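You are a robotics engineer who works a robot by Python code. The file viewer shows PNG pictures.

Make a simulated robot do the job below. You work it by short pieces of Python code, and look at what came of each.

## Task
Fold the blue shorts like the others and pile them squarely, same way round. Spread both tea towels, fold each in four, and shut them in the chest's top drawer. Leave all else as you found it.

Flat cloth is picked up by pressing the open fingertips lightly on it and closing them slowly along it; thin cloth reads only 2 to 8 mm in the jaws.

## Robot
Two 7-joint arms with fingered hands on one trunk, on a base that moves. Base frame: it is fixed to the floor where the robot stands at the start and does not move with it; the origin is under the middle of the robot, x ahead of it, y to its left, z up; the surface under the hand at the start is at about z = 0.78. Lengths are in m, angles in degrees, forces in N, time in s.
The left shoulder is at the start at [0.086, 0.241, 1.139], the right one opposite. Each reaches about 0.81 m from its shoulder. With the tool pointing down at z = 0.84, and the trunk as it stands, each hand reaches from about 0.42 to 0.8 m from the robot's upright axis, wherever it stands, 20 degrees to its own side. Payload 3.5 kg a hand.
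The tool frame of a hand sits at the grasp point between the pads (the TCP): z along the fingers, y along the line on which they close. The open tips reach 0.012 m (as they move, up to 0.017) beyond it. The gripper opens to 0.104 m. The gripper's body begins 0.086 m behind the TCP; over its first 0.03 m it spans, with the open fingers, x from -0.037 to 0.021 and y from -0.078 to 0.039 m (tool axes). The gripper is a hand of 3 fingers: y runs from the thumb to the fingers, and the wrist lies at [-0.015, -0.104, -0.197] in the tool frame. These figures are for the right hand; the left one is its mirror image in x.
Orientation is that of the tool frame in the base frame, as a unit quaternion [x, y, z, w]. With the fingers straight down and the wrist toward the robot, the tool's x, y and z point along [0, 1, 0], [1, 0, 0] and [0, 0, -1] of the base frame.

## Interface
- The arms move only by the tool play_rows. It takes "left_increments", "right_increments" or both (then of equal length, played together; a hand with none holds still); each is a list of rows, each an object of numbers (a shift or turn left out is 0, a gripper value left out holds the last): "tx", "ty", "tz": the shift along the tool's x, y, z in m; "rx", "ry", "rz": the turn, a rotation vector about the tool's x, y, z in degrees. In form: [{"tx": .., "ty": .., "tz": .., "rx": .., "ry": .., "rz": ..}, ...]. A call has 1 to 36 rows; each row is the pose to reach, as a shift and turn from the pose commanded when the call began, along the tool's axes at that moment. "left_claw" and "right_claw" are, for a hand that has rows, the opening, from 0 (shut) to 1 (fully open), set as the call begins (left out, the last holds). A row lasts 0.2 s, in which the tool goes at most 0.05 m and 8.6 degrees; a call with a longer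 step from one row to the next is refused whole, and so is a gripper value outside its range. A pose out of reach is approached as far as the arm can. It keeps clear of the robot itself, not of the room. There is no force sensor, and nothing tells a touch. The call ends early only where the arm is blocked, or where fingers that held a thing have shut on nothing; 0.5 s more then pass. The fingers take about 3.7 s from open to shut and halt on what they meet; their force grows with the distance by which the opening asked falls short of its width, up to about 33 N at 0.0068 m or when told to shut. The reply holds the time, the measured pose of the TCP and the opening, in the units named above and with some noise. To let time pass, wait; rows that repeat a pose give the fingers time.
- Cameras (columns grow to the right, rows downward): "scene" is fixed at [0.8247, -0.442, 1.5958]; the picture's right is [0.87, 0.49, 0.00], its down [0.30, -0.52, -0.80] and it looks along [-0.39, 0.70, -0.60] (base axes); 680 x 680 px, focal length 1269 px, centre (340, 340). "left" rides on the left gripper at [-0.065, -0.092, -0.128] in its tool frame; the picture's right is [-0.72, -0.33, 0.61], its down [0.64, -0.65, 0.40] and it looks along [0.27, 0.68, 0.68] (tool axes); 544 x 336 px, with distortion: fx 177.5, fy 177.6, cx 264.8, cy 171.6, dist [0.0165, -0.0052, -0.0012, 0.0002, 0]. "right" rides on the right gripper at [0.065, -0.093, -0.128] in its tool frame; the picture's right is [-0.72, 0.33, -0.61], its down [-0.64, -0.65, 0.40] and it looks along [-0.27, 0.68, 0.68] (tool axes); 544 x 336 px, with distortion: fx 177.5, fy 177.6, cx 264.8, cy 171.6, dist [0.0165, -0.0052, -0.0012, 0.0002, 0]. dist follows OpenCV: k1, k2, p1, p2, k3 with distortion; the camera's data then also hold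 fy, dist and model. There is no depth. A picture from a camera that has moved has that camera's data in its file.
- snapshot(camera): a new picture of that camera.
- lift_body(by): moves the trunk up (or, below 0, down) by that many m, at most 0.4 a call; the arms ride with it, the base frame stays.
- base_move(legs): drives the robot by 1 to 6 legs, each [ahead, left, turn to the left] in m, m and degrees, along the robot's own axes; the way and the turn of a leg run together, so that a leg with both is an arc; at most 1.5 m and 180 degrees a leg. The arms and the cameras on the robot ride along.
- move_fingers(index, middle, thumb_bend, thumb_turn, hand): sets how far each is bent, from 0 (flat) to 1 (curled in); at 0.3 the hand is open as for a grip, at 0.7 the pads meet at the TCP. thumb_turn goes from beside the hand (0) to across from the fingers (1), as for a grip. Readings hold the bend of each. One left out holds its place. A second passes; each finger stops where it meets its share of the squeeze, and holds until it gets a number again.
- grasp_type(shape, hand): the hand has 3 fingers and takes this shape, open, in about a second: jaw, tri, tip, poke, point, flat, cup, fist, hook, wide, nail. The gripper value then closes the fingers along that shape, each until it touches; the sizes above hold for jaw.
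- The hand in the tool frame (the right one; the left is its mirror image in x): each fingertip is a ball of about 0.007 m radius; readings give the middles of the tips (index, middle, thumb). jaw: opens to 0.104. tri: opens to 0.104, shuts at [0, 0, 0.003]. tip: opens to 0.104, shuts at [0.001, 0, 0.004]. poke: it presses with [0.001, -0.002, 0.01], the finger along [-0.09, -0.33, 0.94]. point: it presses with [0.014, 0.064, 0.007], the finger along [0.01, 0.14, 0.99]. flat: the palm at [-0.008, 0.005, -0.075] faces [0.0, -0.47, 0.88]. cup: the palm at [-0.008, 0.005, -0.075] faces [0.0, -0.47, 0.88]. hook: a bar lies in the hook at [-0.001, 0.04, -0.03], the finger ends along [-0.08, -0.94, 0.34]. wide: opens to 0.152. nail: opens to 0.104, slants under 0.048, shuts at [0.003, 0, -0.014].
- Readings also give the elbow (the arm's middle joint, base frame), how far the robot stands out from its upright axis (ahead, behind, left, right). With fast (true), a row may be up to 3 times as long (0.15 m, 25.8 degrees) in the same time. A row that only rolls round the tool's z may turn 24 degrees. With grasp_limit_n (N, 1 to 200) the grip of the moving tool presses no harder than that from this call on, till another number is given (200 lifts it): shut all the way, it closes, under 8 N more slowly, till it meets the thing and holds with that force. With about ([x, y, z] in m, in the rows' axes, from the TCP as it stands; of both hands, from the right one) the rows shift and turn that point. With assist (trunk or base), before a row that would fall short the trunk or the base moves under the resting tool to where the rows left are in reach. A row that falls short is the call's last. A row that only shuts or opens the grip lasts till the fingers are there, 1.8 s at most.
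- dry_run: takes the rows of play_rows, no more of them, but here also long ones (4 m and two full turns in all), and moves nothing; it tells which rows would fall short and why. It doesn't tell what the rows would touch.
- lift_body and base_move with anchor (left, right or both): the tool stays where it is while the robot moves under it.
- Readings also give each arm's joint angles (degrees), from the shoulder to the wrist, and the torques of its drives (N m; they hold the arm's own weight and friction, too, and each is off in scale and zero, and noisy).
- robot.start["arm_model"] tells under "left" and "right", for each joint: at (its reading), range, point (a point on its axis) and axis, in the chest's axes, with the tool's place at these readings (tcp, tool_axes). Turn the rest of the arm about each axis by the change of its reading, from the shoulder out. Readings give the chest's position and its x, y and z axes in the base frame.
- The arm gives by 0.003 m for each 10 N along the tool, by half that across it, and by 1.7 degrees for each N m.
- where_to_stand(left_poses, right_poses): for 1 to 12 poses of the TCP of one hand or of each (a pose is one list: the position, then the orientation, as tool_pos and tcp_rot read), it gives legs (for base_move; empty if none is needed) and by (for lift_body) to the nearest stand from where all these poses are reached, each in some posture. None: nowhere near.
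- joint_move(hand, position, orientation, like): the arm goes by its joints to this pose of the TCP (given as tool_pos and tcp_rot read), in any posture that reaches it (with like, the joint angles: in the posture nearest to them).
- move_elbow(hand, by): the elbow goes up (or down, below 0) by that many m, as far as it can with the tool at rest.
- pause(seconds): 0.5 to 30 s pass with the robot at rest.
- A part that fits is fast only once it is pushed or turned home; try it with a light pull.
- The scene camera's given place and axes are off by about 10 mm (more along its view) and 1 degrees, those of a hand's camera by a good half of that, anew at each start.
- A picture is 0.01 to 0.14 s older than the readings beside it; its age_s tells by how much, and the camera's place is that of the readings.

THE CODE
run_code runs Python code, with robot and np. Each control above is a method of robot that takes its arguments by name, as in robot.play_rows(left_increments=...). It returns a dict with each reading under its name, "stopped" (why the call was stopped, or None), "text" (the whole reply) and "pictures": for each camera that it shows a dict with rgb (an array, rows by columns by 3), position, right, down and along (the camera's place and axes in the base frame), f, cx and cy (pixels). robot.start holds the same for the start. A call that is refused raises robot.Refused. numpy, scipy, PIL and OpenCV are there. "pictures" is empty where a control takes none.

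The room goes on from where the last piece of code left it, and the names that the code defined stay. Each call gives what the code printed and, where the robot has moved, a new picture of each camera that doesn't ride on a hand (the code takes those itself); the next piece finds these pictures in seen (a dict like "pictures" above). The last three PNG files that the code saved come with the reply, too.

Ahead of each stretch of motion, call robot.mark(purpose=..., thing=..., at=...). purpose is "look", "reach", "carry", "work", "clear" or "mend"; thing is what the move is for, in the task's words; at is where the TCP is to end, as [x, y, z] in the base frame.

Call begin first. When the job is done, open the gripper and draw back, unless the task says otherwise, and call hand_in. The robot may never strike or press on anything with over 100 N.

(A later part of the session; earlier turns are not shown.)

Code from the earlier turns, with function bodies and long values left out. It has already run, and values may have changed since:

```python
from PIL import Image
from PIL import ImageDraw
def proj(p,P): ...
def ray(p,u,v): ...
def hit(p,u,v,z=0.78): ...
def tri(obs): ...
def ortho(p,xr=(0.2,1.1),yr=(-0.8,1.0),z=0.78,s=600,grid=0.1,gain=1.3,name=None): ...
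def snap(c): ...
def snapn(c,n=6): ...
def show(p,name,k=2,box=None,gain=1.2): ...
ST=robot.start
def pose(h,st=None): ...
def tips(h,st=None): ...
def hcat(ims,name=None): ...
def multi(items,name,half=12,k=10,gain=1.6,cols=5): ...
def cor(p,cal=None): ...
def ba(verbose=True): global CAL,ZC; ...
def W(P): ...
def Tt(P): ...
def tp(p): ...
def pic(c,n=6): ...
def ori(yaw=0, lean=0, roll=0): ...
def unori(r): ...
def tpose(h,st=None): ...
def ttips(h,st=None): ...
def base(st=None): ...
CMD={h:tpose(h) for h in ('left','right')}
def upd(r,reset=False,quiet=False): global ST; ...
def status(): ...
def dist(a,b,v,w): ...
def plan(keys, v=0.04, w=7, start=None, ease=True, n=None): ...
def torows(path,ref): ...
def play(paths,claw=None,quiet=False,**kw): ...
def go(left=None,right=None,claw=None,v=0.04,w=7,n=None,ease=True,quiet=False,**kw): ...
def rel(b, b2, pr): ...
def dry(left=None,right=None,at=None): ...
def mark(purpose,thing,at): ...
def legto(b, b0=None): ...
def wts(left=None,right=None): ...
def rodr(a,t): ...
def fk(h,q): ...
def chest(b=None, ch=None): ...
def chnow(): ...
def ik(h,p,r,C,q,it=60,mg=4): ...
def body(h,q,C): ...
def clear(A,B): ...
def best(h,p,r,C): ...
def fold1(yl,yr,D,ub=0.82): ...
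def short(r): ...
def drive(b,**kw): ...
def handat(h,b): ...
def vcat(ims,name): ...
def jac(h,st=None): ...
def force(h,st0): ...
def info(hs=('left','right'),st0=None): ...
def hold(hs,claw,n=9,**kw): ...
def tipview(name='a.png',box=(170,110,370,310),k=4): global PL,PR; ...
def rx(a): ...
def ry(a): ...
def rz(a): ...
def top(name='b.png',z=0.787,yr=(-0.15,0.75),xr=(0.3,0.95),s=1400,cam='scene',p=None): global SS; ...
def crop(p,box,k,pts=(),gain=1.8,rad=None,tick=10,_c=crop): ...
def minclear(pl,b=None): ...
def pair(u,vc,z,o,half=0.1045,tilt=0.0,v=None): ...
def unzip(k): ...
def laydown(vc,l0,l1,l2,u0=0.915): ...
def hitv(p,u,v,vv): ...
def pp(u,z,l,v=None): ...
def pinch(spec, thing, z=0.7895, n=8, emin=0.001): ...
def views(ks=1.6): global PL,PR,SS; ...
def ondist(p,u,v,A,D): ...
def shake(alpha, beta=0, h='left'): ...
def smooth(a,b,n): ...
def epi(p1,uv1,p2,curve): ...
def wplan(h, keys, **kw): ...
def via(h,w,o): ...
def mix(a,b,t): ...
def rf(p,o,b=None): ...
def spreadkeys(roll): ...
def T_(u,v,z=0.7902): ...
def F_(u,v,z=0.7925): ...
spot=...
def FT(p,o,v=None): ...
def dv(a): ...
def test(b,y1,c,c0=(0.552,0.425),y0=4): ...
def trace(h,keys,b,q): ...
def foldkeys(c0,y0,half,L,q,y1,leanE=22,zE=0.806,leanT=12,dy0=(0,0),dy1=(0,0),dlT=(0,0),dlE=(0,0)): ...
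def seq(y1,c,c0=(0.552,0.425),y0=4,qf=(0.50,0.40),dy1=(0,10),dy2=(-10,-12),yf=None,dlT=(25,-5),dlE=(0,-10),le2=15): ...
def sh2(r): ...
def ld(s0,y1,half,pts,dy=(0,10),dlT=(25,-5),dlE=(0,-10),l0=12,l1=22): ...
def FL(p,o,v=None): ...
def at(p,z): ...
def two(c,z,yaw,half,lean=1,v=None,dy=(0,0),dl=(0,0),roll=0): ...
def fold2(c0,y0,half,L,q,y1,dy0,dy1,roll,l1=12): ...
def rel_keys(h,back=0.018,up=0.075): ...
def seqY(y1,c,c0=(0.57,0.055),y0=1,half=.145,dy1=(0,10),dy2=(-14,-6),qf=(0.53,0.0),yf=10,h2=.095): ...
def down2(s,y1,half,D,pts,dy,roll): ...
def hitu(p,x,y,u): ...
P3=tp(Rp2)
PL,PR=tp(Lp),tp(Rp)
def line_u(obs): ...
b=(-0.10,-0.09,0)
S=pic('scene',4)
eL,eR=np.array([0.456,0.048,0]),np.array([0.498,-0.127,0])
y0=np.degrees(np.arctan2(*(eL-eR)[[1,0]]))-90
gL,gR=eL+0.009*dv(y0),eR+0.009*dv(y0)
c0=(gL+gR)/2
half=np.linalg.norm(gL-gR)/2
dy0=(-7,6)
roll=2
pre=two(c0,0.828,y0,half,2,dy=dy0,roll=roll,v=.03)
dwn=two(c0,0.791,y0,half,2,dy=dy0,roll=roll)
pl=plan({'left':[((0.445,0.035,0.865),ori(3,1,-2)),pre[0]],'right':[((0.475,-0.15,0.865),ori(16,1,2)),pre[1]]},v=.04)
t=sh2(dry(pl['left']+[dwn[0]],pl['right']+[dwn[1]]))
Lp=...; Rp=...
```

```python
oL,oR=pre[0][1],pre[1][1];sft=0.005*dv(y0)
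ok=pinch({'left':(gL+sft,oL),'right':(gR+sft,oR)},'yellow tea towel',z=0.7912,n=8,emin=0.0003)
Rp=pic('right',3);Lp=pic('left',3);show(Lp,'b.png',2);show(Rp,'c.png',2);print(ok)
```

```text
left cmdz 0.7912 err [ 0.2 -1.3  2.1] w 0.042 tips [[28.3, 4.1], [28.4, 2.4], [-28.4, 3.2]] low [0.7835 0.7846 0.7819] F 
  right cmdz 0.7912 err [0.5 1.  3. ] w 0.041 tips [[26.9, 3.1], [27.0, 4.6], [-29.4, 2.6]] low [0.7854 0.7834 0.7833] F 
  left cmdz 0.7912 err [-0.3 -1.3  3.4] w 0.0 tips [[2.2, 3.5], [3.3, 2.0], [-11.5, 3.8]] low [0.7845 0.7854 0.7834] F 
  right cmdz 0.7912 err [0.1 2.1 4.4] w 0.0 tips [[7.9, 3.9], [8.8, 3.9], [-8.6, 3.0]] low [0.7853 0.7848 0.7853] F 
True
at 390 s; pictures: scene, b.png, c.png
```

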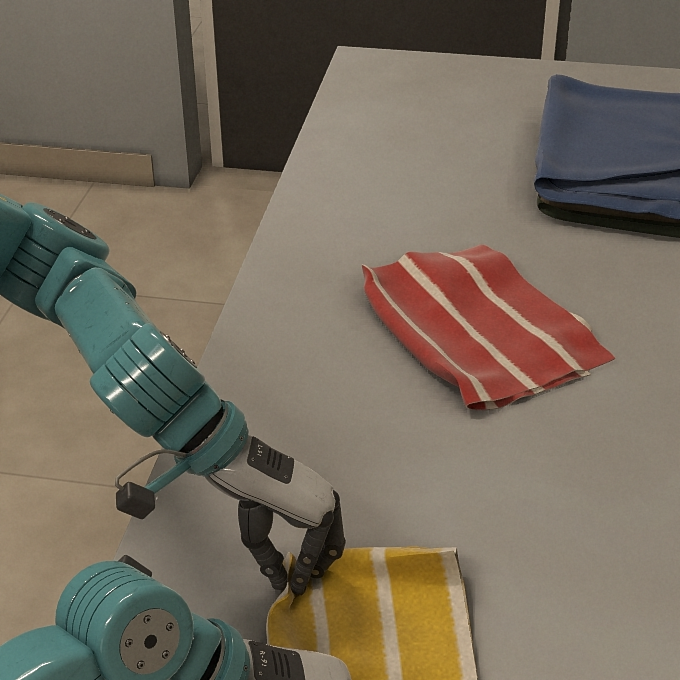

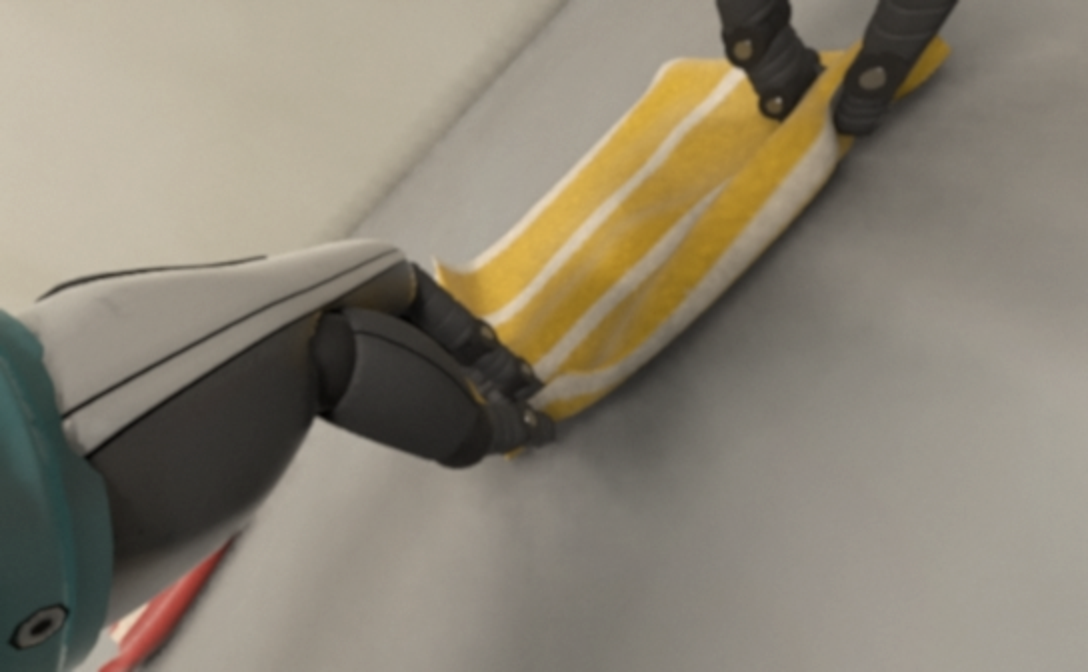

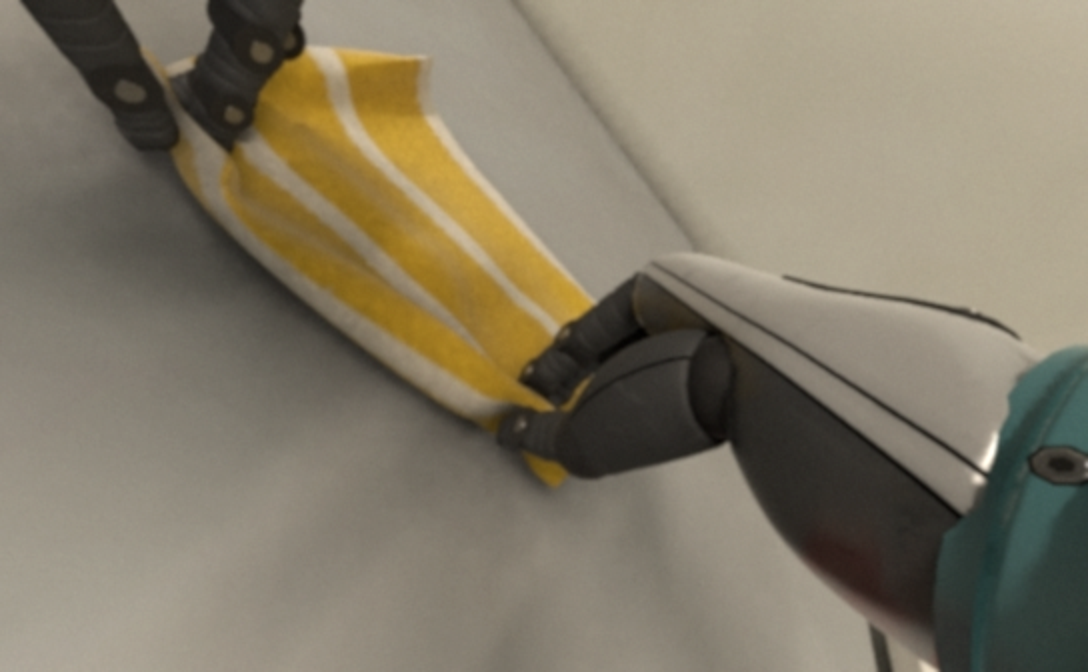

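```python
c1=c0+sft
K=unzip([two(c1+0.012*dv(y0),0.84,y0,half,3,v=.02,dy=dy0,roll=roll),two(c1+0.005*dv(y0),0.92,y0*.6,half,4,dy=dy0,roll=roll),two((0.465,-0.028),0.99,-0.6,half,5,dy=(-6,7),roll=roll)])
pl=plan(K,v=.03);t=sh2(dry(pl['left'],pl['right']));print(t,minclear(pl))
if t=='OK':
    mark('carry','yellow tea towel',K['right'][-1][0]);play(pl)
    S=pic('scene',2);Lp=pic('left',2);Rp=pic('right',2);show(Lp,'b.png',2);show(Rp,'c.png',2)
```

```text
OK 0.032
left [0.4659 0.0612 0.9896] [-6.8  4.8 -2. ] err mm [-0.  -0.8 -0.4] w 0.0 tipz [0.9866 0.9876 0.9849] elb [0.23 0.3  1.02]
right [ 0.4636 -0.1171  0.99  ] [6.7 5.  2.1] err mm [-0.4  0.9  0. ] w 0.0 tipz [0.987  0.9866 0.9863] elb [ 0.27 -0.4   1.06]
t 392.2 base [-0.0956 -0.0826 -0.6   ] chest [-0.0286 -0.0881  1.1415]
at 394 s; pictures: scene, b.png, c.png
```

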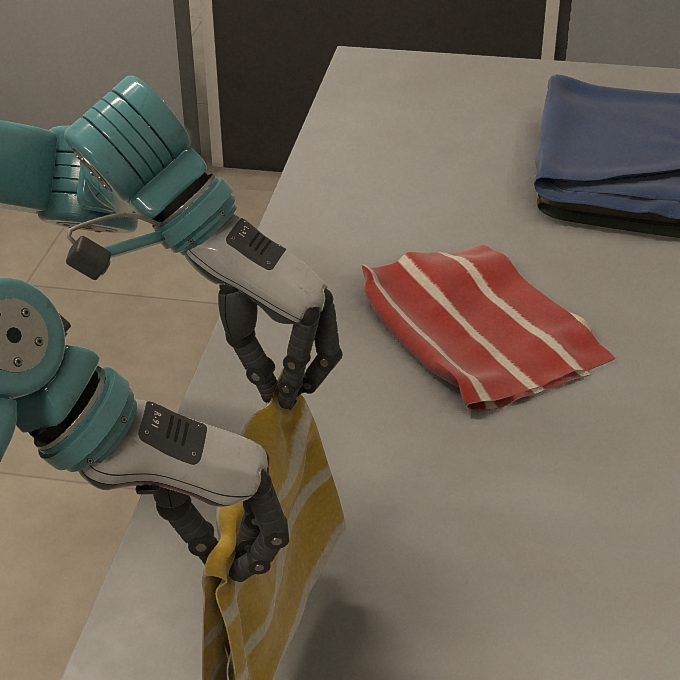

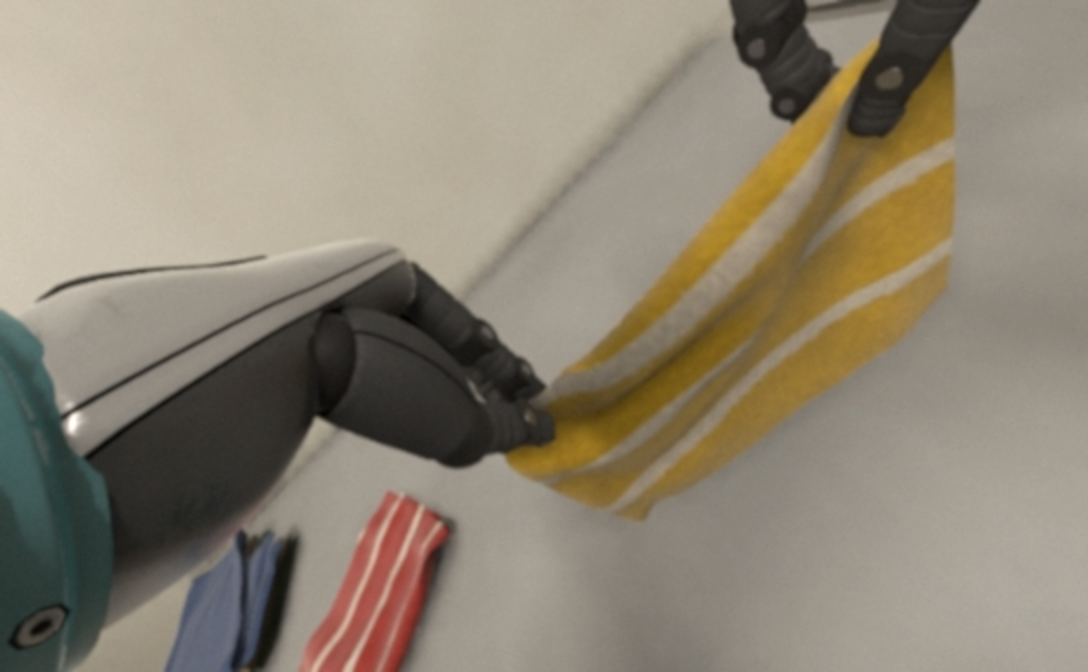

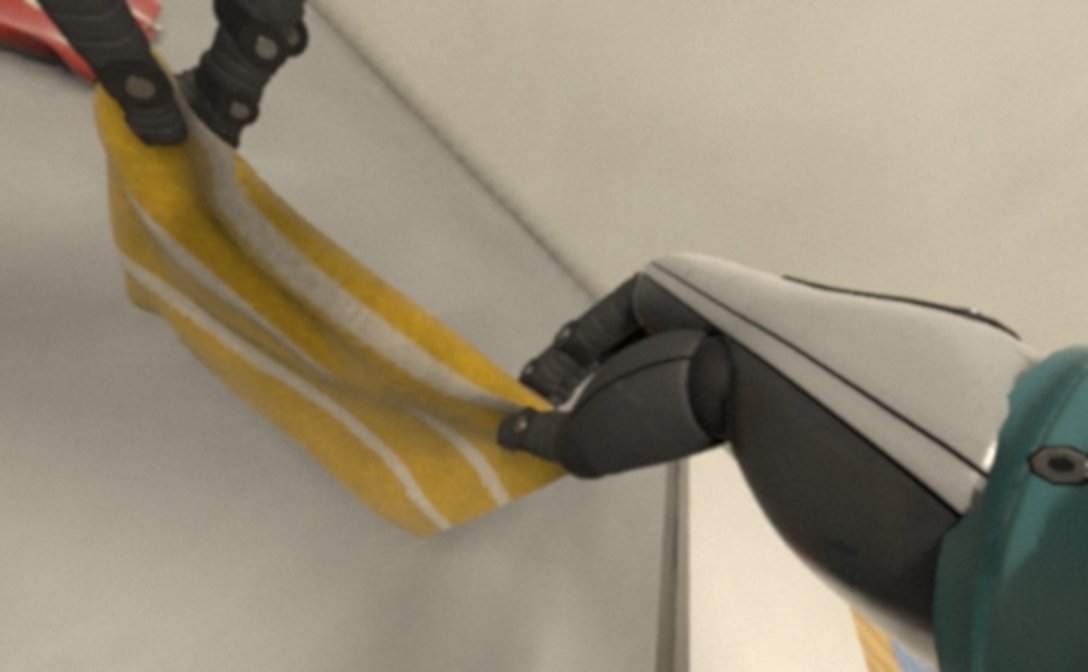

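```python
PS=tp(S);pT,oT=tpose('left')
prof=[oT.inv().apply(hitv(PS,x,y,pT[1])-pT)[1:].round(3).tolist() for x,y in [(312,393),(342,352),(335,292),(300,258),(262,226),(236,212),(232,187),(218,290),(222,330),(250,378)]];print(prof)
def lay_keys(vc,pts,dr=7,dl=-6):
    return unzip([two((u,vc),z,0,half,ln,dy=(dl,dr),dl=(ll,0),roll=2) for u,z,ln,ll in pts])
ptsY=[(0.345,0.86,0,-4),(0.335,0.782,-6,-8),(0.39,0.738,0,-6),(0.432,0.675,12,0),(0.482,0.640,20,0)]
def dense(K,b,v=.03):
    st={h:rel(base(),b,CMD[h]) for h in K};return plan(K,v=v,start=st)
for b in [(-0.15,-0.80,0),(-0.13,-0.84,0),(-0.15,-0.86,4),(-0.14,-0.76,-8),(-0.14,-0.70,-15)]:
    for dr in (7,18):
        pl=dense(lay_keys(-0.73,ptsY,dr),b);print(b,dr,len(pl['left']),sh2(dry(pl['left'],pl['right'],at=b)))
```

```text
[[0.02, 0.001], [0.047, -0.039], [0.046, -0.093], [0.024, -0.121], [-0.0, -0.147], [-0.018, -0.158], [-0.018, -0.178], [-0.04, -0.092], [-0.043, -0.056], [-0.027, -0.011]]
(-0.15, -0.8, 0) 7 16 r row 16 (row 16: joint 3, 5 at its end (1 is at the shoulder); short by 0.015 m and 3.0 degrees
(-0.15, -0.8, 0) 18 16 r row 13, 14, 15, 16 (row 13: joint 5 at its end (1 is at the shoulder); short by 0.015 m and 2.0 degrees
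(-0.13, -0.84, 0) 7 17 OK
(-0.13, -0.84, 0) 18 17 r row 14, 15, 16, 17 (row 14: joint 5 at its end (1 is at the shoulder); short by 0.004 m and 1.0 degrees
(-0.15, -0.86, 4) 7 17 OK
(-0.15, -0.86, 4) 18 17 r row 15, 16, 17 (row 15: joint 3, 5 at its end (1 is at the shoulder); short by 0.019 m and 3.0 degrees
(-0.14, -0.76, -8) 7 17 r row 15, 16, 17 (row 15: joint 3, 5 at its end (1 is at the shoulder); short by 0.007 m and 1.0 degrees
(-0.14, -0.76, -8) 18 17 r row 14, 15, 16, 17 (row 14: joint 5 at its end (1 is at the shoulder); short by 0.01 m and 2.0 degrees
(-0.14, -0.7, -15) 7 17 r row 15, 16, 17 (row 15: joint 5 at its end (1 is at the shoulder); short by 0.019 m and 4.0 degrees
(-0.14, -0.7, -15) 18 17 OK
at 394 s; pictures: scene
```

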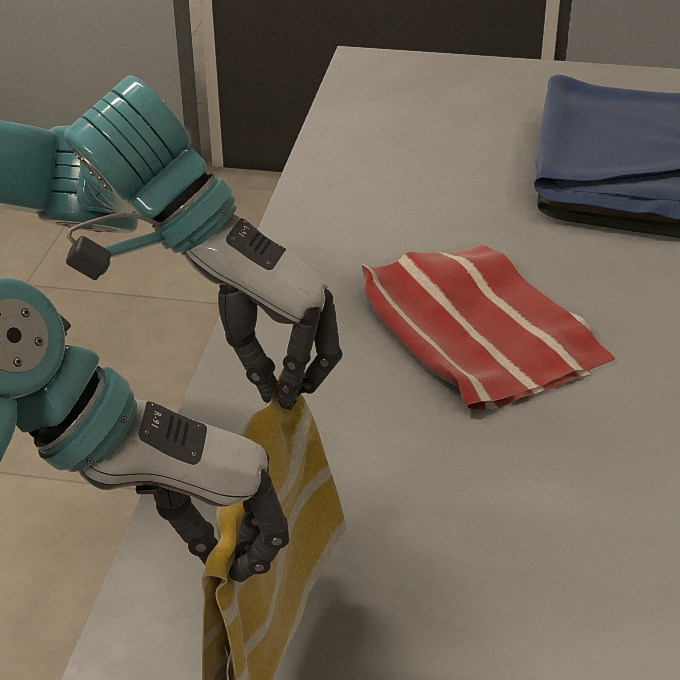

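```python
PROF=np.array([[0,y,z] for y,z in [(0.015,0.008),(0.033,-0.018),(0.047,-0.039),(0.047,-0.065),(0.046,-0.093),(0.024,-0.121),(0,-0.147),(-0.018,-0.165),(-0.045,-0.2),(-0.05,-0.092),(-0.045,-0.056),(-0.027,-0.011),(-0.078,-0.116),(-0.118,-0.128),(-0.10,-0.105),(-0.145,-0.18)]])
BOX={'top':(0.456,0.93,0.772,0.797),'back':(0.508,0.53,0.6,0.705),'panel':(0.115,0.137,0.57,0.771),'inner':(0.137,0.157,0.6,0.705)}
def dclear(path):
    out={k:9 for k in BOX}
    for p,o in path:
        X=p+o.apply(PROF);X=np.vstack([X,(X[:8]+X[1:9])/2])
        for k,(u0,u1,z0,z1) in BOX.items():
            du=np.maximum(0,np.maximum(u0-X[:,0],X[:,0]-u1));dz=np.maximum(0,np.maximum(z0-X[:,2],X[:,2]-z1));out[k]=min(out[k],np.hypot(du,dz).min())
    return {k:round(float(v),3) for k,v in out.items()}
ptsY=[(0.345,0.86,0,-4),(0.332,0.782,-6,-8),(0.385,0.738,0,-6),(0.425,0.678,12,0),(0.478,0.640,20,0)]
for b in [(-0.16,-0.86,4),(-0.17,-0.85,3),(-0.15,-0.87,5),(-0.15,-0.85,3)]:
    pl=dense(lay_keys(-0.725,ptsY),b);print(b,sh2(dry(pl['left'],pl['right'],at=b)),dclear(pl['left']),dclear(pl['right']))
print({k:v for k,v in ST.items() if 'stand' in k or 'out' in k})
```

```text
(-0.16, -0.86, 4) OK {'top': 0.005, 'back': 0.0, 'panel': 0.122, 'inner': 0.132} {'top': 0.005, 'back': 0.0, 'panel': 0.122, 'inner': 0.134}
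(-0.17, -0.85, 3) OK {'top': 0.006, 'back': 0.0, 'panel': 0.122, 'inner': 0.132} {'top': 0.006, 'back': 0.0, 'panel': 0.123, 'inner': 0.134}
(-0.15, -0.87, 5) OK {'top': 0.005, 'back': 0.0, 'panel': 0.122, 'inner': 0.132} {'top': 0.005, 'back': 0.0, 'panel': 0.123, 'inner': 0.134}
(-0.15, -0.85, 3) OK {'top': 0.005, 'back': 0.0, 'panel': 0.122, 'inner': 0.132} {'top': 0.005, 'back': 0.0, 'panel': 0.123, 'inner': 0.134}
{"left joints allow a turn about the tool's z of": [200.0, -150.0], "right joints allow a turn about the tool's z of": [120.0, -50.0], 'stands out': [0.61, 0.24, 0.46, 0.37]}
at 394 s; pictures: scene
```

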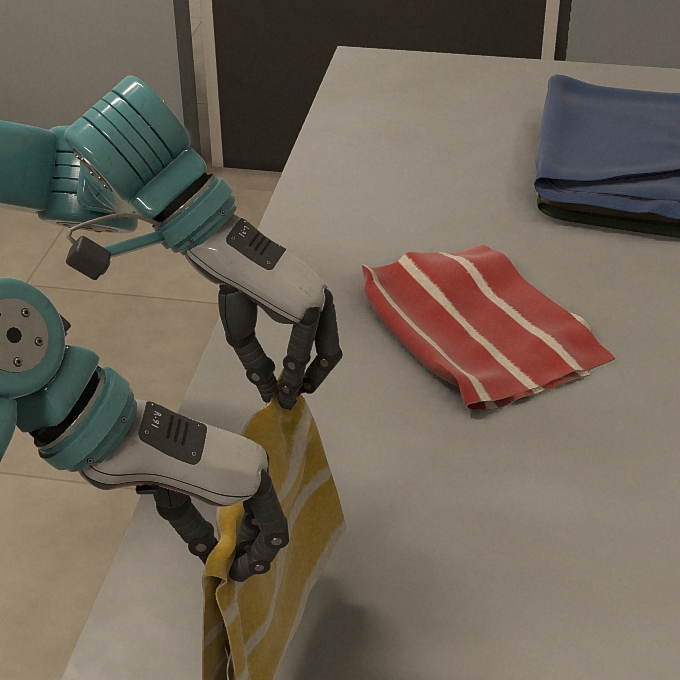

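```python
ptsY=[(0.385,0.90,8,4),(0.415,0.815,16,8),(0.414,0.775,17,9),(0.383,0.735,17,6),(0.358,0.68,17,3),(0.343,0.643,17,1)]
for b in [(-0.17,-0.74,0),(-0.17,-0.78,0),(-0.17,-0.82,0),(-0.17,-0.72,-6),(-0.2,-0.76,0)]:
    for dr in (7,13):
        pl=dense(lay_keys(-0.73,ptsY,dr),b);print(b,dr,sh2(dry(pl['left'],pl['right'],at=b)),dclear(pl['right']))
print(dclear(pl['left']))
```

```text
(-0.17, -0.74, 0) 7 r row 10, 11, 12, 13, 14, 15 (row 10: joint 3, 5 at its end (1 is at the shoulder); short by 0.02 m and 1.0 deg {'top': 0.016, 'back': 0.102, 'panel': 0.017, 'inner': 0.045}
(-0.17, -0.74, 0) 13 r row 8, 9, 10, 11, 12, 13, 14, 15 (row 8: joint 5 at its end (1 is at the shoulder); short by 0.009 m and 1.0  {'top': 0.017, 'back': 0.102, 'panel': 0.021, 'inner': 0.048}
(-0.17, -0.78, 0) 7 r row 11, 12, 13, 14 (row 11: joint 3, 5 at its end (1 is at the shoulder); short by 0.021 m and 1.0 degrees {'top': 0.018, 'back': 0.101, 'panel': 0.017, 'inner': 0.045}
(-0.17, -0.78, 0) 13 r row 9, 10, 11, 12, 13, 14 (row 9: joint 3, 5 at its end (1 is at the shoulder); short by 0.02 m and 1.0 degre {'top': 0.019, 'back': 0.101, 'panel': 0.021, 'inner': 0.048}
(-0.17, -0.82, 0) 7 r row 14, 15 (row 14: joint 3, 5 at its end (1 is at the shoulder); short by 0.013 m and 1.0 degrees {'top': 0.016, 'back': 0.1, 'panel': 0.017, 'inner': 0.045}
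(-0.17, -0.82, 0) 13 r row 12, 13, 14, 15 (row 12: joint 3, 5 at its end (1 is at the shoulder); short by 0.029 m and 1.0 degrees {'top': 0.017, 'back': 0.101, 'panel': 0.021, 'inner': 0.048}
(-0.17, -0.72, -6) 7 r row 8, 9, 10, 11, 12, 13, 14 (row 8: joint 5 at its end (1 is at the shoulder); short by 0.005 m and 0.0 degr {'top': 0.019, 'back': 0.101, 'panel': 0.017, 'inner': 0.045}
(-0.17, -0.72, -6) 13 r row 8, 9, 10, 11, 12, 13, 14 (row 8: joint 5 at its end (1 is at the shoulder); short by 0.021 m and 1.0 degr {'top': 0.019, 'back': 0.101, 'panel': 0.021, 'inner': 0.048}
(-0.2, -0.76, 0) 7 r row 11, 12, 13, 14, 15 (row 11: joint 3, 5 at its end (1 is at the shoulder); short by 0.011 m and 1.0 degree {'top': 0.016, 'back': 0.101, 'panel': 0.017, 'inner': 0.045}
(-0.2, -0.76, 0) 13 r row 9, 10, 11, 12, 13, 14, 15 (row 9: joint 5 at its end (1 is at the shoulder); short by 0.017 m and 0.0 deg {'top': 0.017, 'back': 0.101, 'panel': 0.021, 'inner': 0.048}
{'top': 0.021, 'back': 0.102, 'panel': 0.014, 'inner': 0.042}
at 394 s; pictures: scene
```

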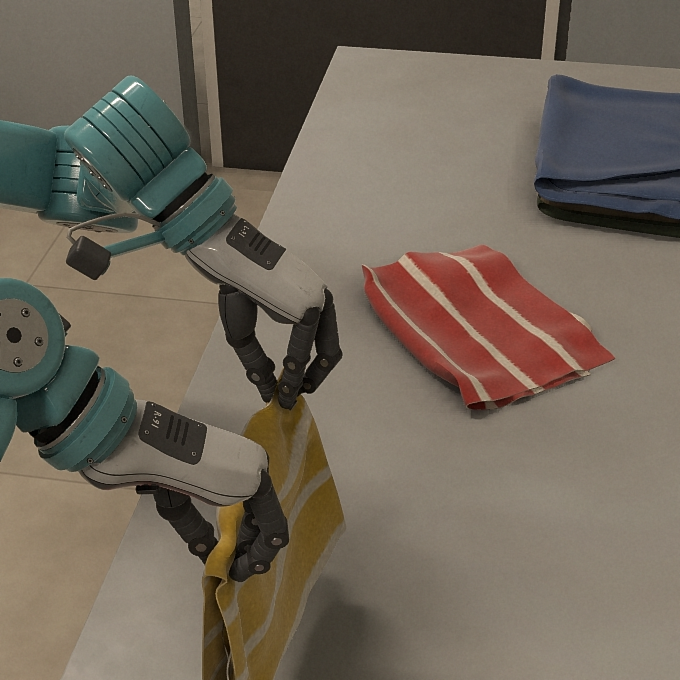

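```python
ptsY=[(0.385,0.90,7,5),(0.412,0.815,13,12),(0.412,0.775,14,12),(0.383,0.735,12,9),(0.358,0.68,9,4),(0.343,0.643,6,1)]
for b in [(-0.17,-0.78,0),(-0.17,-0.81,0),(-0.17,-0.84,0),(-0.155,-0.83,0),(-0.185,-0.83,0)]:
    pl=dense(lay_keys(-0.73,ptsY,7),b);print(b,sh2(dry(pl['left'],pl['right'],at=b)),dclear(pl['right']))
print(dclear(pl['left']))
```

```text
(-0.17, -0.78, 0) OK {'top': 0.019, 'back': 0.102, 'panel': 0.057, 'inner': 0.078}
(-0.17, -0.81, 0) OK {'top': 0.019, 'back': 0.101, 'panel': 0.057, 'inner': 0.078}
(-0.17, -0.84, 0) OK {'top': 0.017, 'back': 0.103, 'panel': 0.057, 'inner': 0.078}
(-0.155, -0.83, 0) OK {'top': 0.017, 'back': 0.102, 'panel': 0.057, 'inner': 0.078}
(-0.185, -0.83, 0) OK {'top': 0.017, 'back': 0.102, 'panel': 0.057, 'inner': 0.078}
{'top': 0.023, 'back': 0.104, 'panel': 0.053, 'inner': 0.074}
at 394 s; pictures: scene
```

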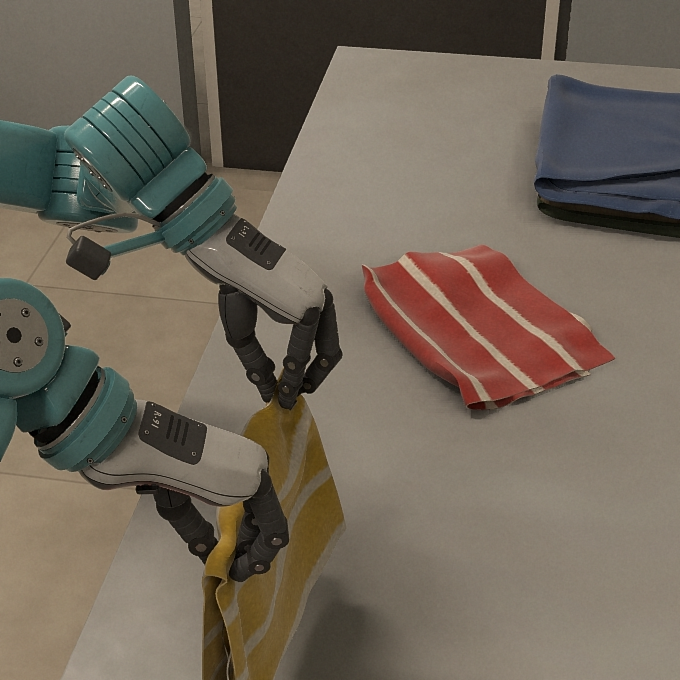

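```python
b=(-0.175,-0.80,0)
mark('carry','yellow tea towel',handat('right',b));drive(b)
Lp=pic('left',3);Rp=pic('right',3)
def overlay(p,pts,name=None,k=2):
    P=tp(p);im=Image.fromarray(np.clip(p['rgb']*1.3,0,255).astype(np.uint8)).resize((544*k,336*k),Image.BICUBIC);d=ImageDraw.Draw(im)
    for a,b_ in pts:
        X=np.linspace(a,b_,20);uv=(proj(P,X)+.5)*k
        for x,y in uv:
            if np.isfinite(x):d.ellipse([x-1.5,y-1.5,x+1.5,y+1.5],fill='red')
    if name:im.save(name)
    return im
zf=0.614;FL_=[(0.157,-0.568,zf),(0.508,-0.568,zf),(0.508,-0.935,zf),(0.157,-0.935,zf)]
EDG=[(FL_[i],FL_[(i+1)%4]) for i in range(4)]+[((0.458,-0.51,0.795),(0.458,-1.0,0.795))]
overlay(Lp,EDG,'a.png');overlay(Rp,EDG,'b.png')
```

```text
left [ 0.3857 -0.6841  0.9903] [-5.4  4.9 -2. ] err mm [0. 0. 0.] w 0.0 tipz [0.9873 0.9883 0.9856] elb [ 0.15 -0.45  1.02]
right [ 0.3877 -0.8622  0.99  ] [7.5 5.1 2.1] err mm [0. 0. 0.] w 0.0 tipz [0.987  0.9866 0.9863] elb [ 0.2  -1.15  1.06]
t 398.6 base [-0.1706 -0.8449  0.5   ] chest [-0.1051 -0.8446  1.1416]
clock: 398.6
at 399 s; pictures: scene, a.png, b.png
```

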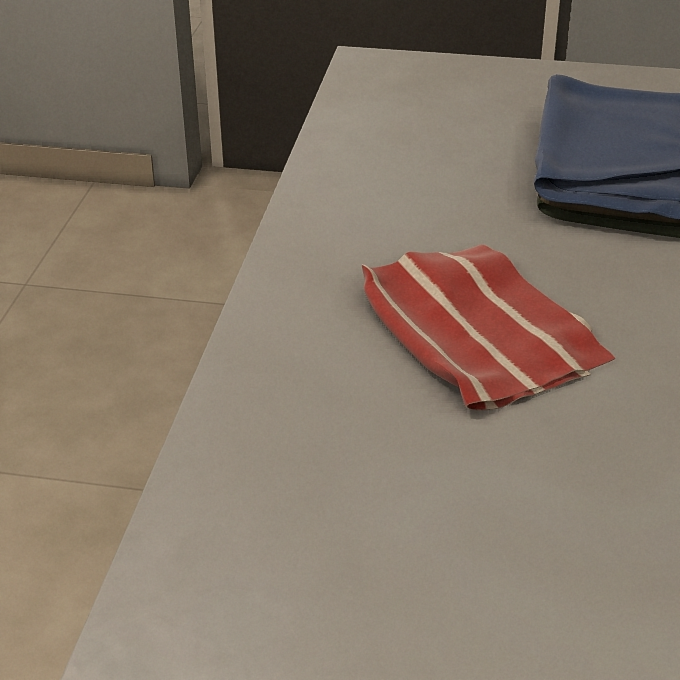

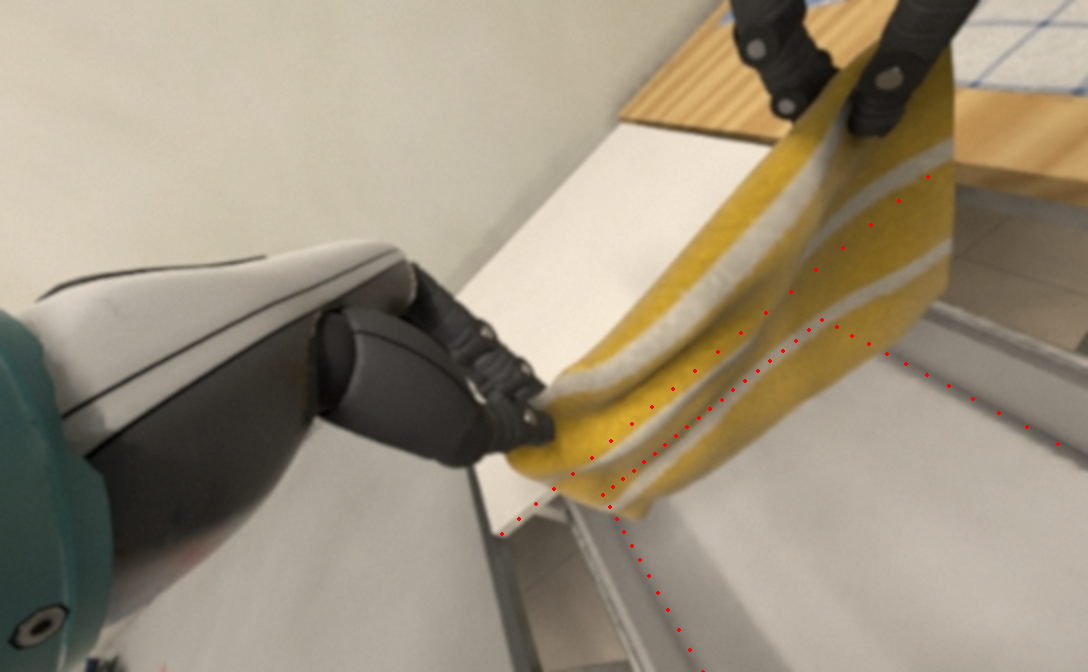

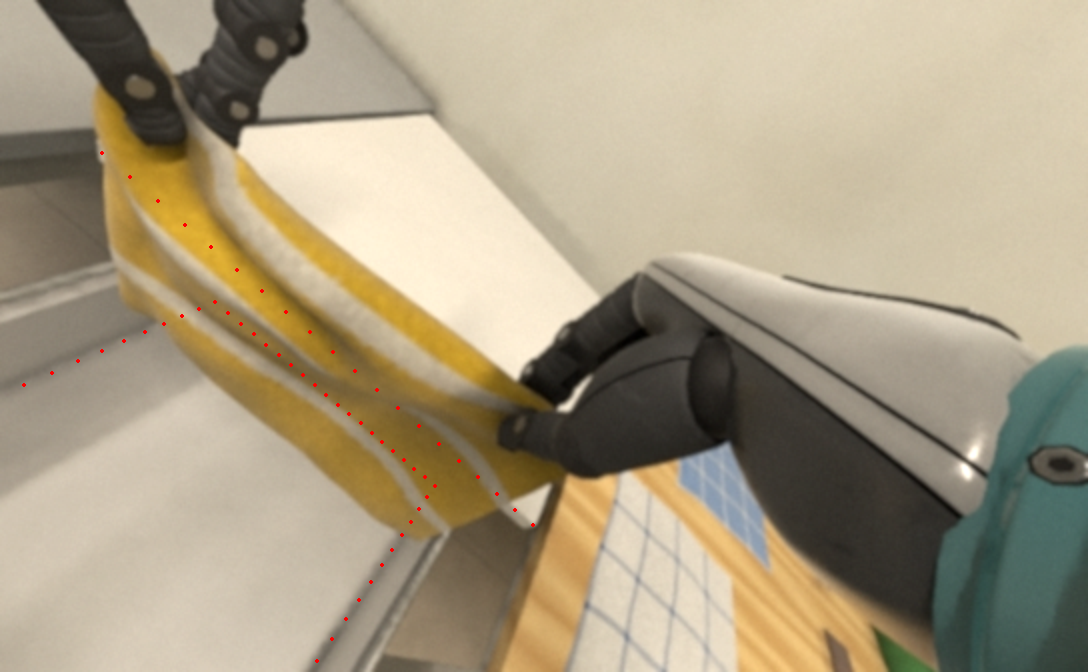

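```python
K=lay_keys(-0.728,ptsY,7)
K={h:[k[i]+((0.035,) if i<2 else (0.022,)) for i in range(len(k))] for h,k in K.items()}
pl=plan(K,v=.03);t=sh2(dry(pl['left'],pl['right']));print(t,len(pl['left']),dclear(pl['left']),dclear(pl['right']),minclear(pl))
if t=='OK':
    mark('carry','yellow tea towel',K['right'][-1][0]);play(pl)
    Lp=pic('left',3);Rp=pic('right',3);overlay(Lp,EDG[:4],'a.png');overlay(Rp,EDG[:4],'b.png')
```

```text
OK 16 {'top': 0.025, 'back': 0.101, 'panel': 0.053, 'inner': 0.074} {'top': 0.018, 'back': 0.1, 'panel': 0.057, 'inner': 0.078} 0.031
left [ 0.3424 -0.6385  0.6428] [-6.   7.  -2.1] err mm [-0.6 -0.5 -0.2] w 0.0 tipz [0.6399 0.6412 0.6377] elb [ 0.   -0.44  0.9 ]
right [ 0.342  -0.8182  0.6428] [7.  5.8 1.9] err mm [-1.  -0.3 -0.2] w 0.0 tipz [0.6399 0.6396 0.639 ] elb [ 0.18 -1.08  0.99]
t 403.2 base [-0.1706 -0.8451  0.5   ] chest [-0.1049 -0.8452  1.1412]
at 403 s; pictures: scene, a.png, b.png
```

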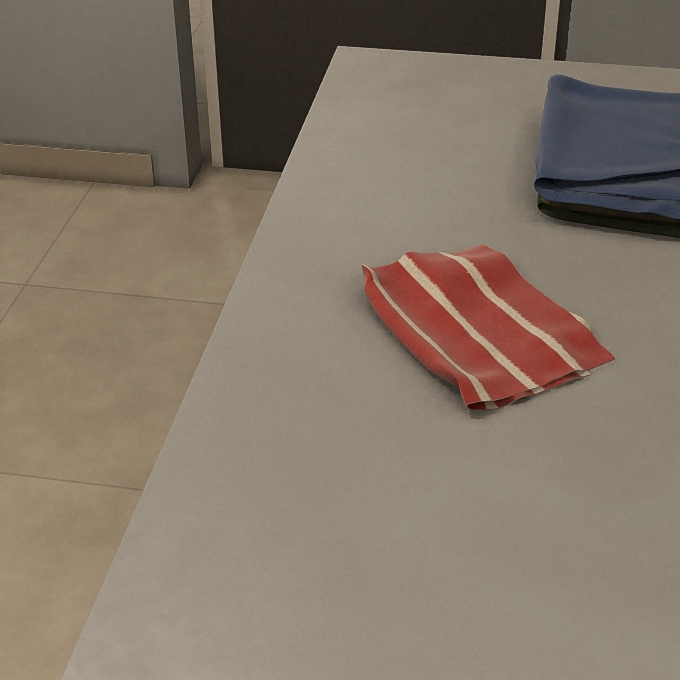

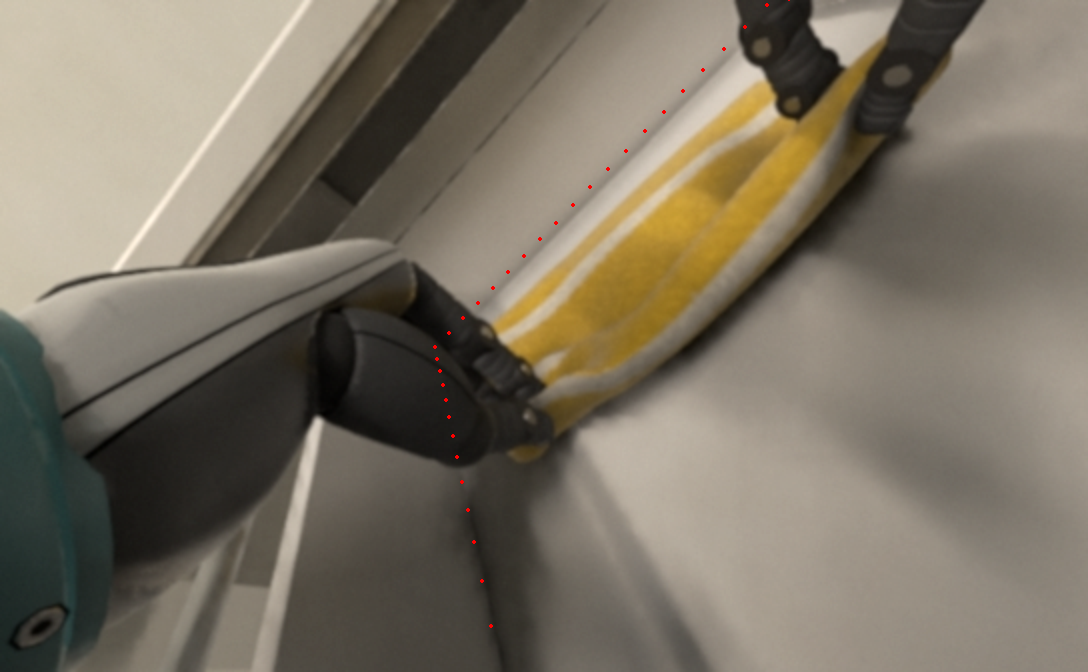

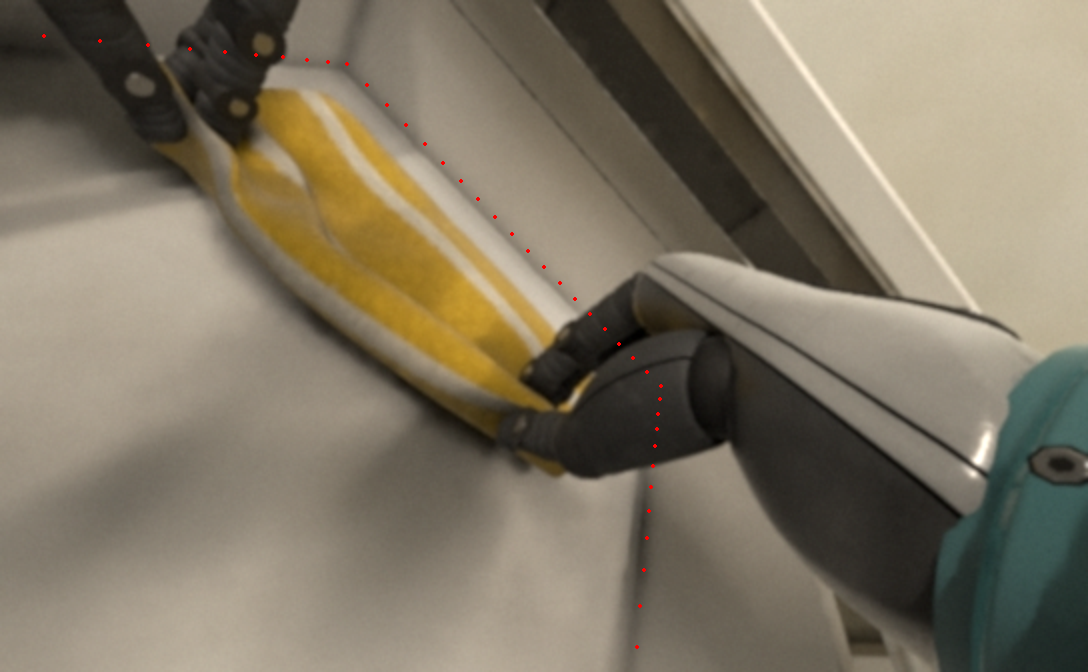

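```python
K=lay_keys(-0.728,[(0.325,0.652,3,0),(0.300,0.648,-1,0)],7)
pl=plan(K,v=.015);t=sh2(dry(pl['left'],pl['right']));print(t,len(pl['left']),dclear(pl['left']),dclear(pl['right']))
if t=='OK':
    mark('mend','yellow tea towel',K['right'][-1][0]);play(pl)
    Lp=pic('left',3);Rp=pic('right',3);overlay(Lp,EDG[:4],'a.png');overlay(Rp,EDG[:4],'b.png')
```

```text
OK 5 {'top': 0.086, 'back': 0.127, 'panel': 0.049, 'inner': 0.068} {'top': 0.085, 'back': 0.127, 'panel': 0.049, 'inner': 0.068}
left [ 0.2994 -0.6382  0.6476] [-5.9 -0.9 -2. ] err mm [-0.6 -0.2 -0.4] w 0.0 tipz [0.6443 0.6457 0.644 ] elb [-0.   -0.42  0.91]
right [ 0.2995 -0.8185  0.6476] [ 6.9 -1.3  1.9] err mm [-0.5 -0.5 -0.4] w 0.0 tipz [0.6437 0.6433 0.6449] elb [ 0.19 -1.08  1.  ]
t 404.7 base [-0.1706 -0.8451  0.5   ] chest [-0.1048 -0.8451  1.1412]
at 405 s; pictures: scene, a.png, b.png
```

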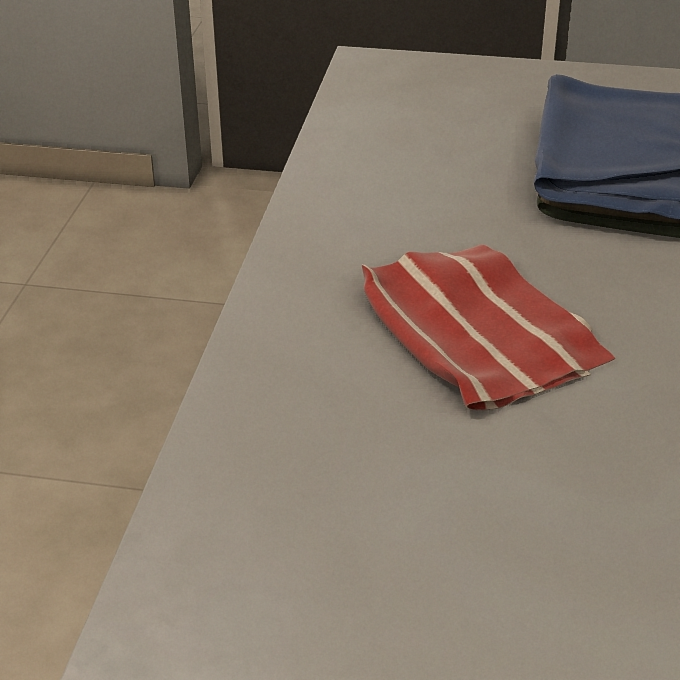

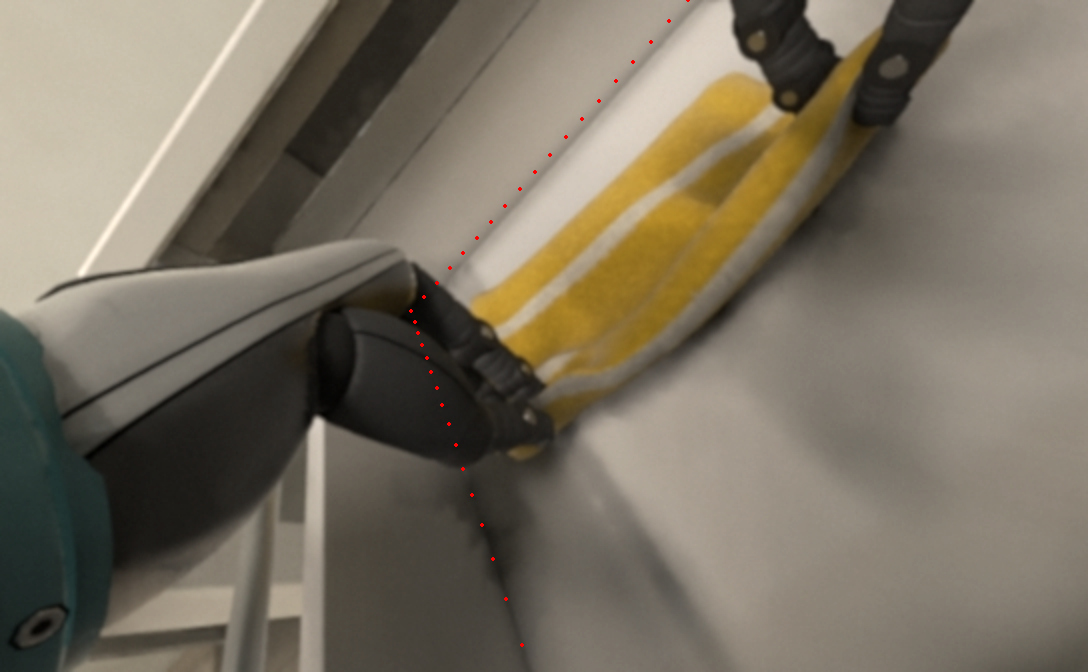

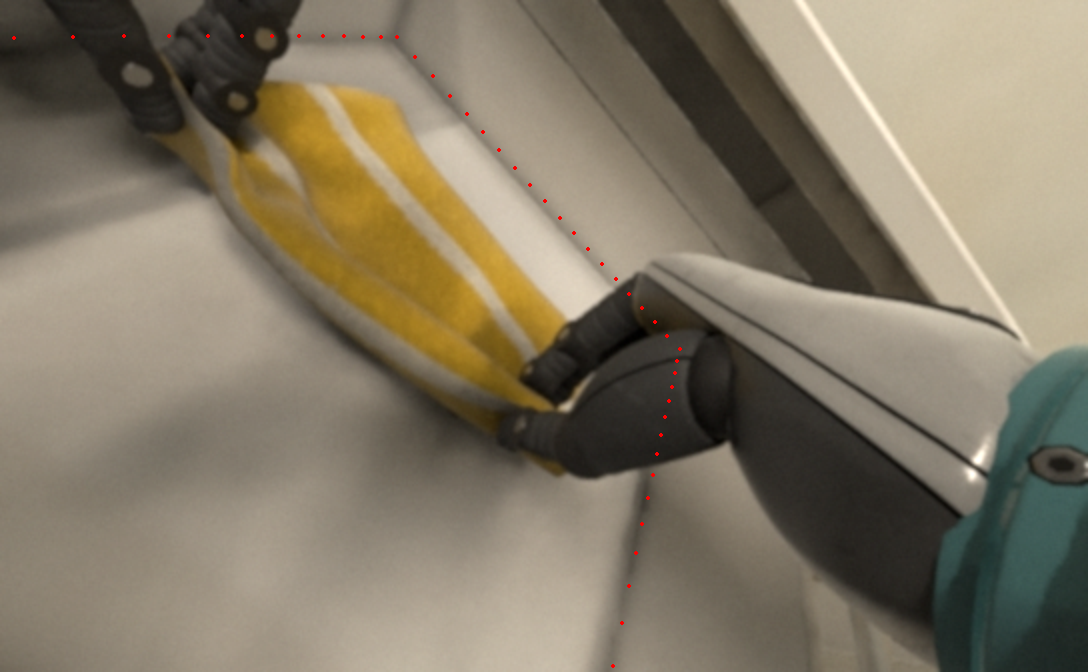

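```python
Lp=pic('left',10);Rp=pic('right',10)
hcat([ortho(tp(p),yr=(-0.95,-0.55),xr=(0.22,0.55),s=1500,z=0.62,grid=.05,gain=1.25) for p in (Lp,Rp)],'a.png')
crop(Rp,(120,20,320,200),5,gain=1.4).save('b.png')
```

```text
at 405 s; pictures: a.png, b.png
```

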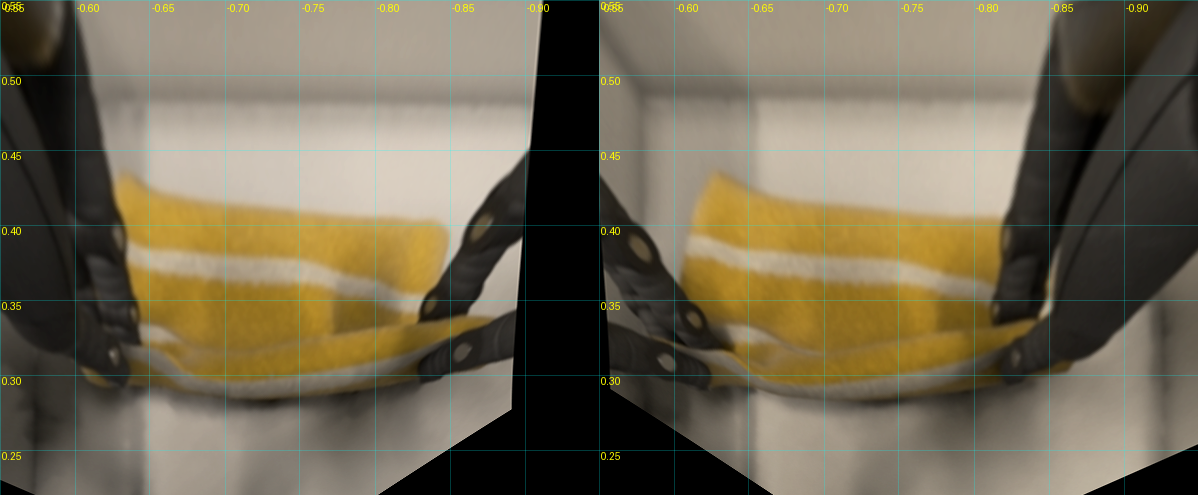

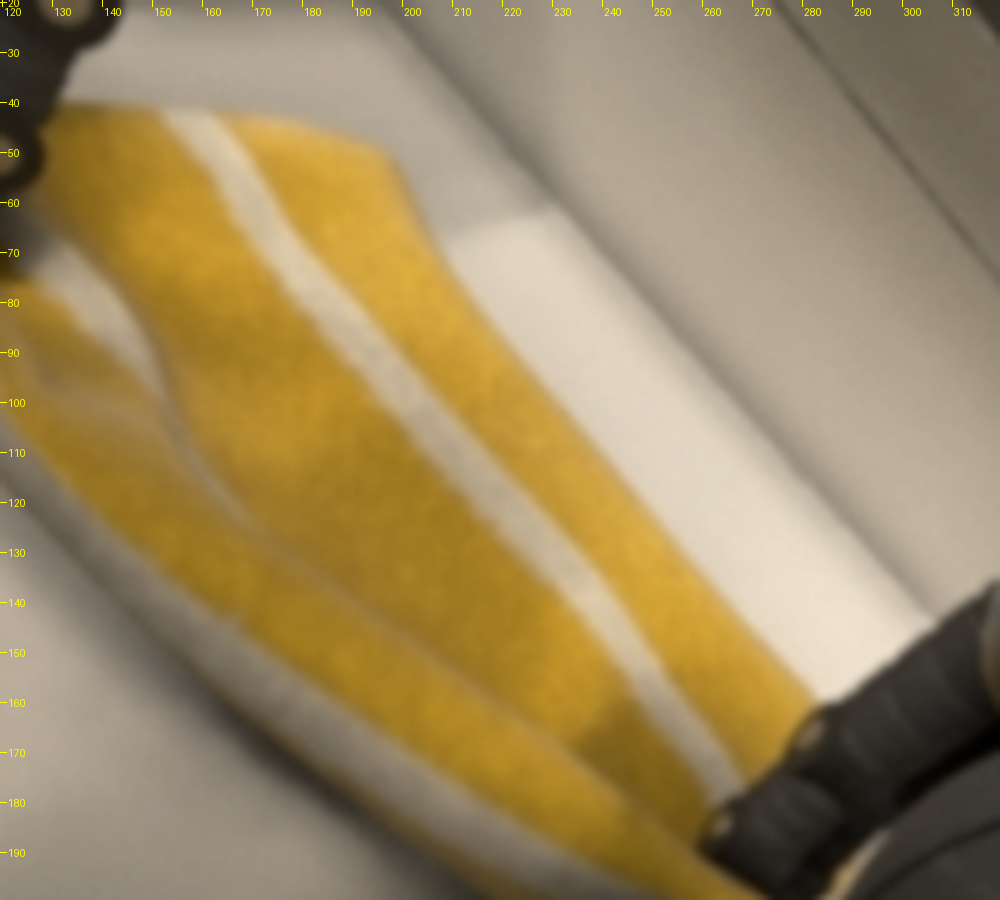

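```python
K=lay_keys(-0.728,[(0.35,0.705,5,2),(0.395,0.765,10,8),(0.412,0.805,14,12)],7)
pl=plan(K,v=.035);t=sh2(dry(pl['left'],pl['right']));print(t,len(pl['left']),dclear(pl['left']),dclear(pl['right']))
if t=='OK':
    mark('mend','yellow tea towel',K['right'][-1][0]);play(pl)
    Lp=pic('left',3);Rp=pic('right',3);overlay(Lp,EDG[:4],'a.png');overlay(Rp,EDG[:4],'b.png')
```

```text
OK 8 {'top': 0.028, 'back': 0.112, 'panel': 0.057, 'inner': 0.078} {'top': 0.026, 'back': 0.112, 'panel': 0.057, 'inner': 0.078}
left [ 0.4121 -0.6379  0.8048] [-6.  26.  -2.2] err mm [ 0.1  0.1 -0.2] w 0.0 tipz [0.8024 0.804  0.7964] elb [ 0.02 -0.42  0.93]
right [ 0.4122 -0.8184  0.8049] [ 7.2 13.9  2.1] err mm [ 0.2 -0.4 -0.1] w 0.0 tipz [0.8032 0.803  0.8   ] elb [ 0.21 -1.11  1.09]
t 406.7 base [-0.1706 -0.8451  0.5   ] chest [-0.1051 -0.8452  1.1418]
at 409 s; pictures: scene, a.png, b.png
```

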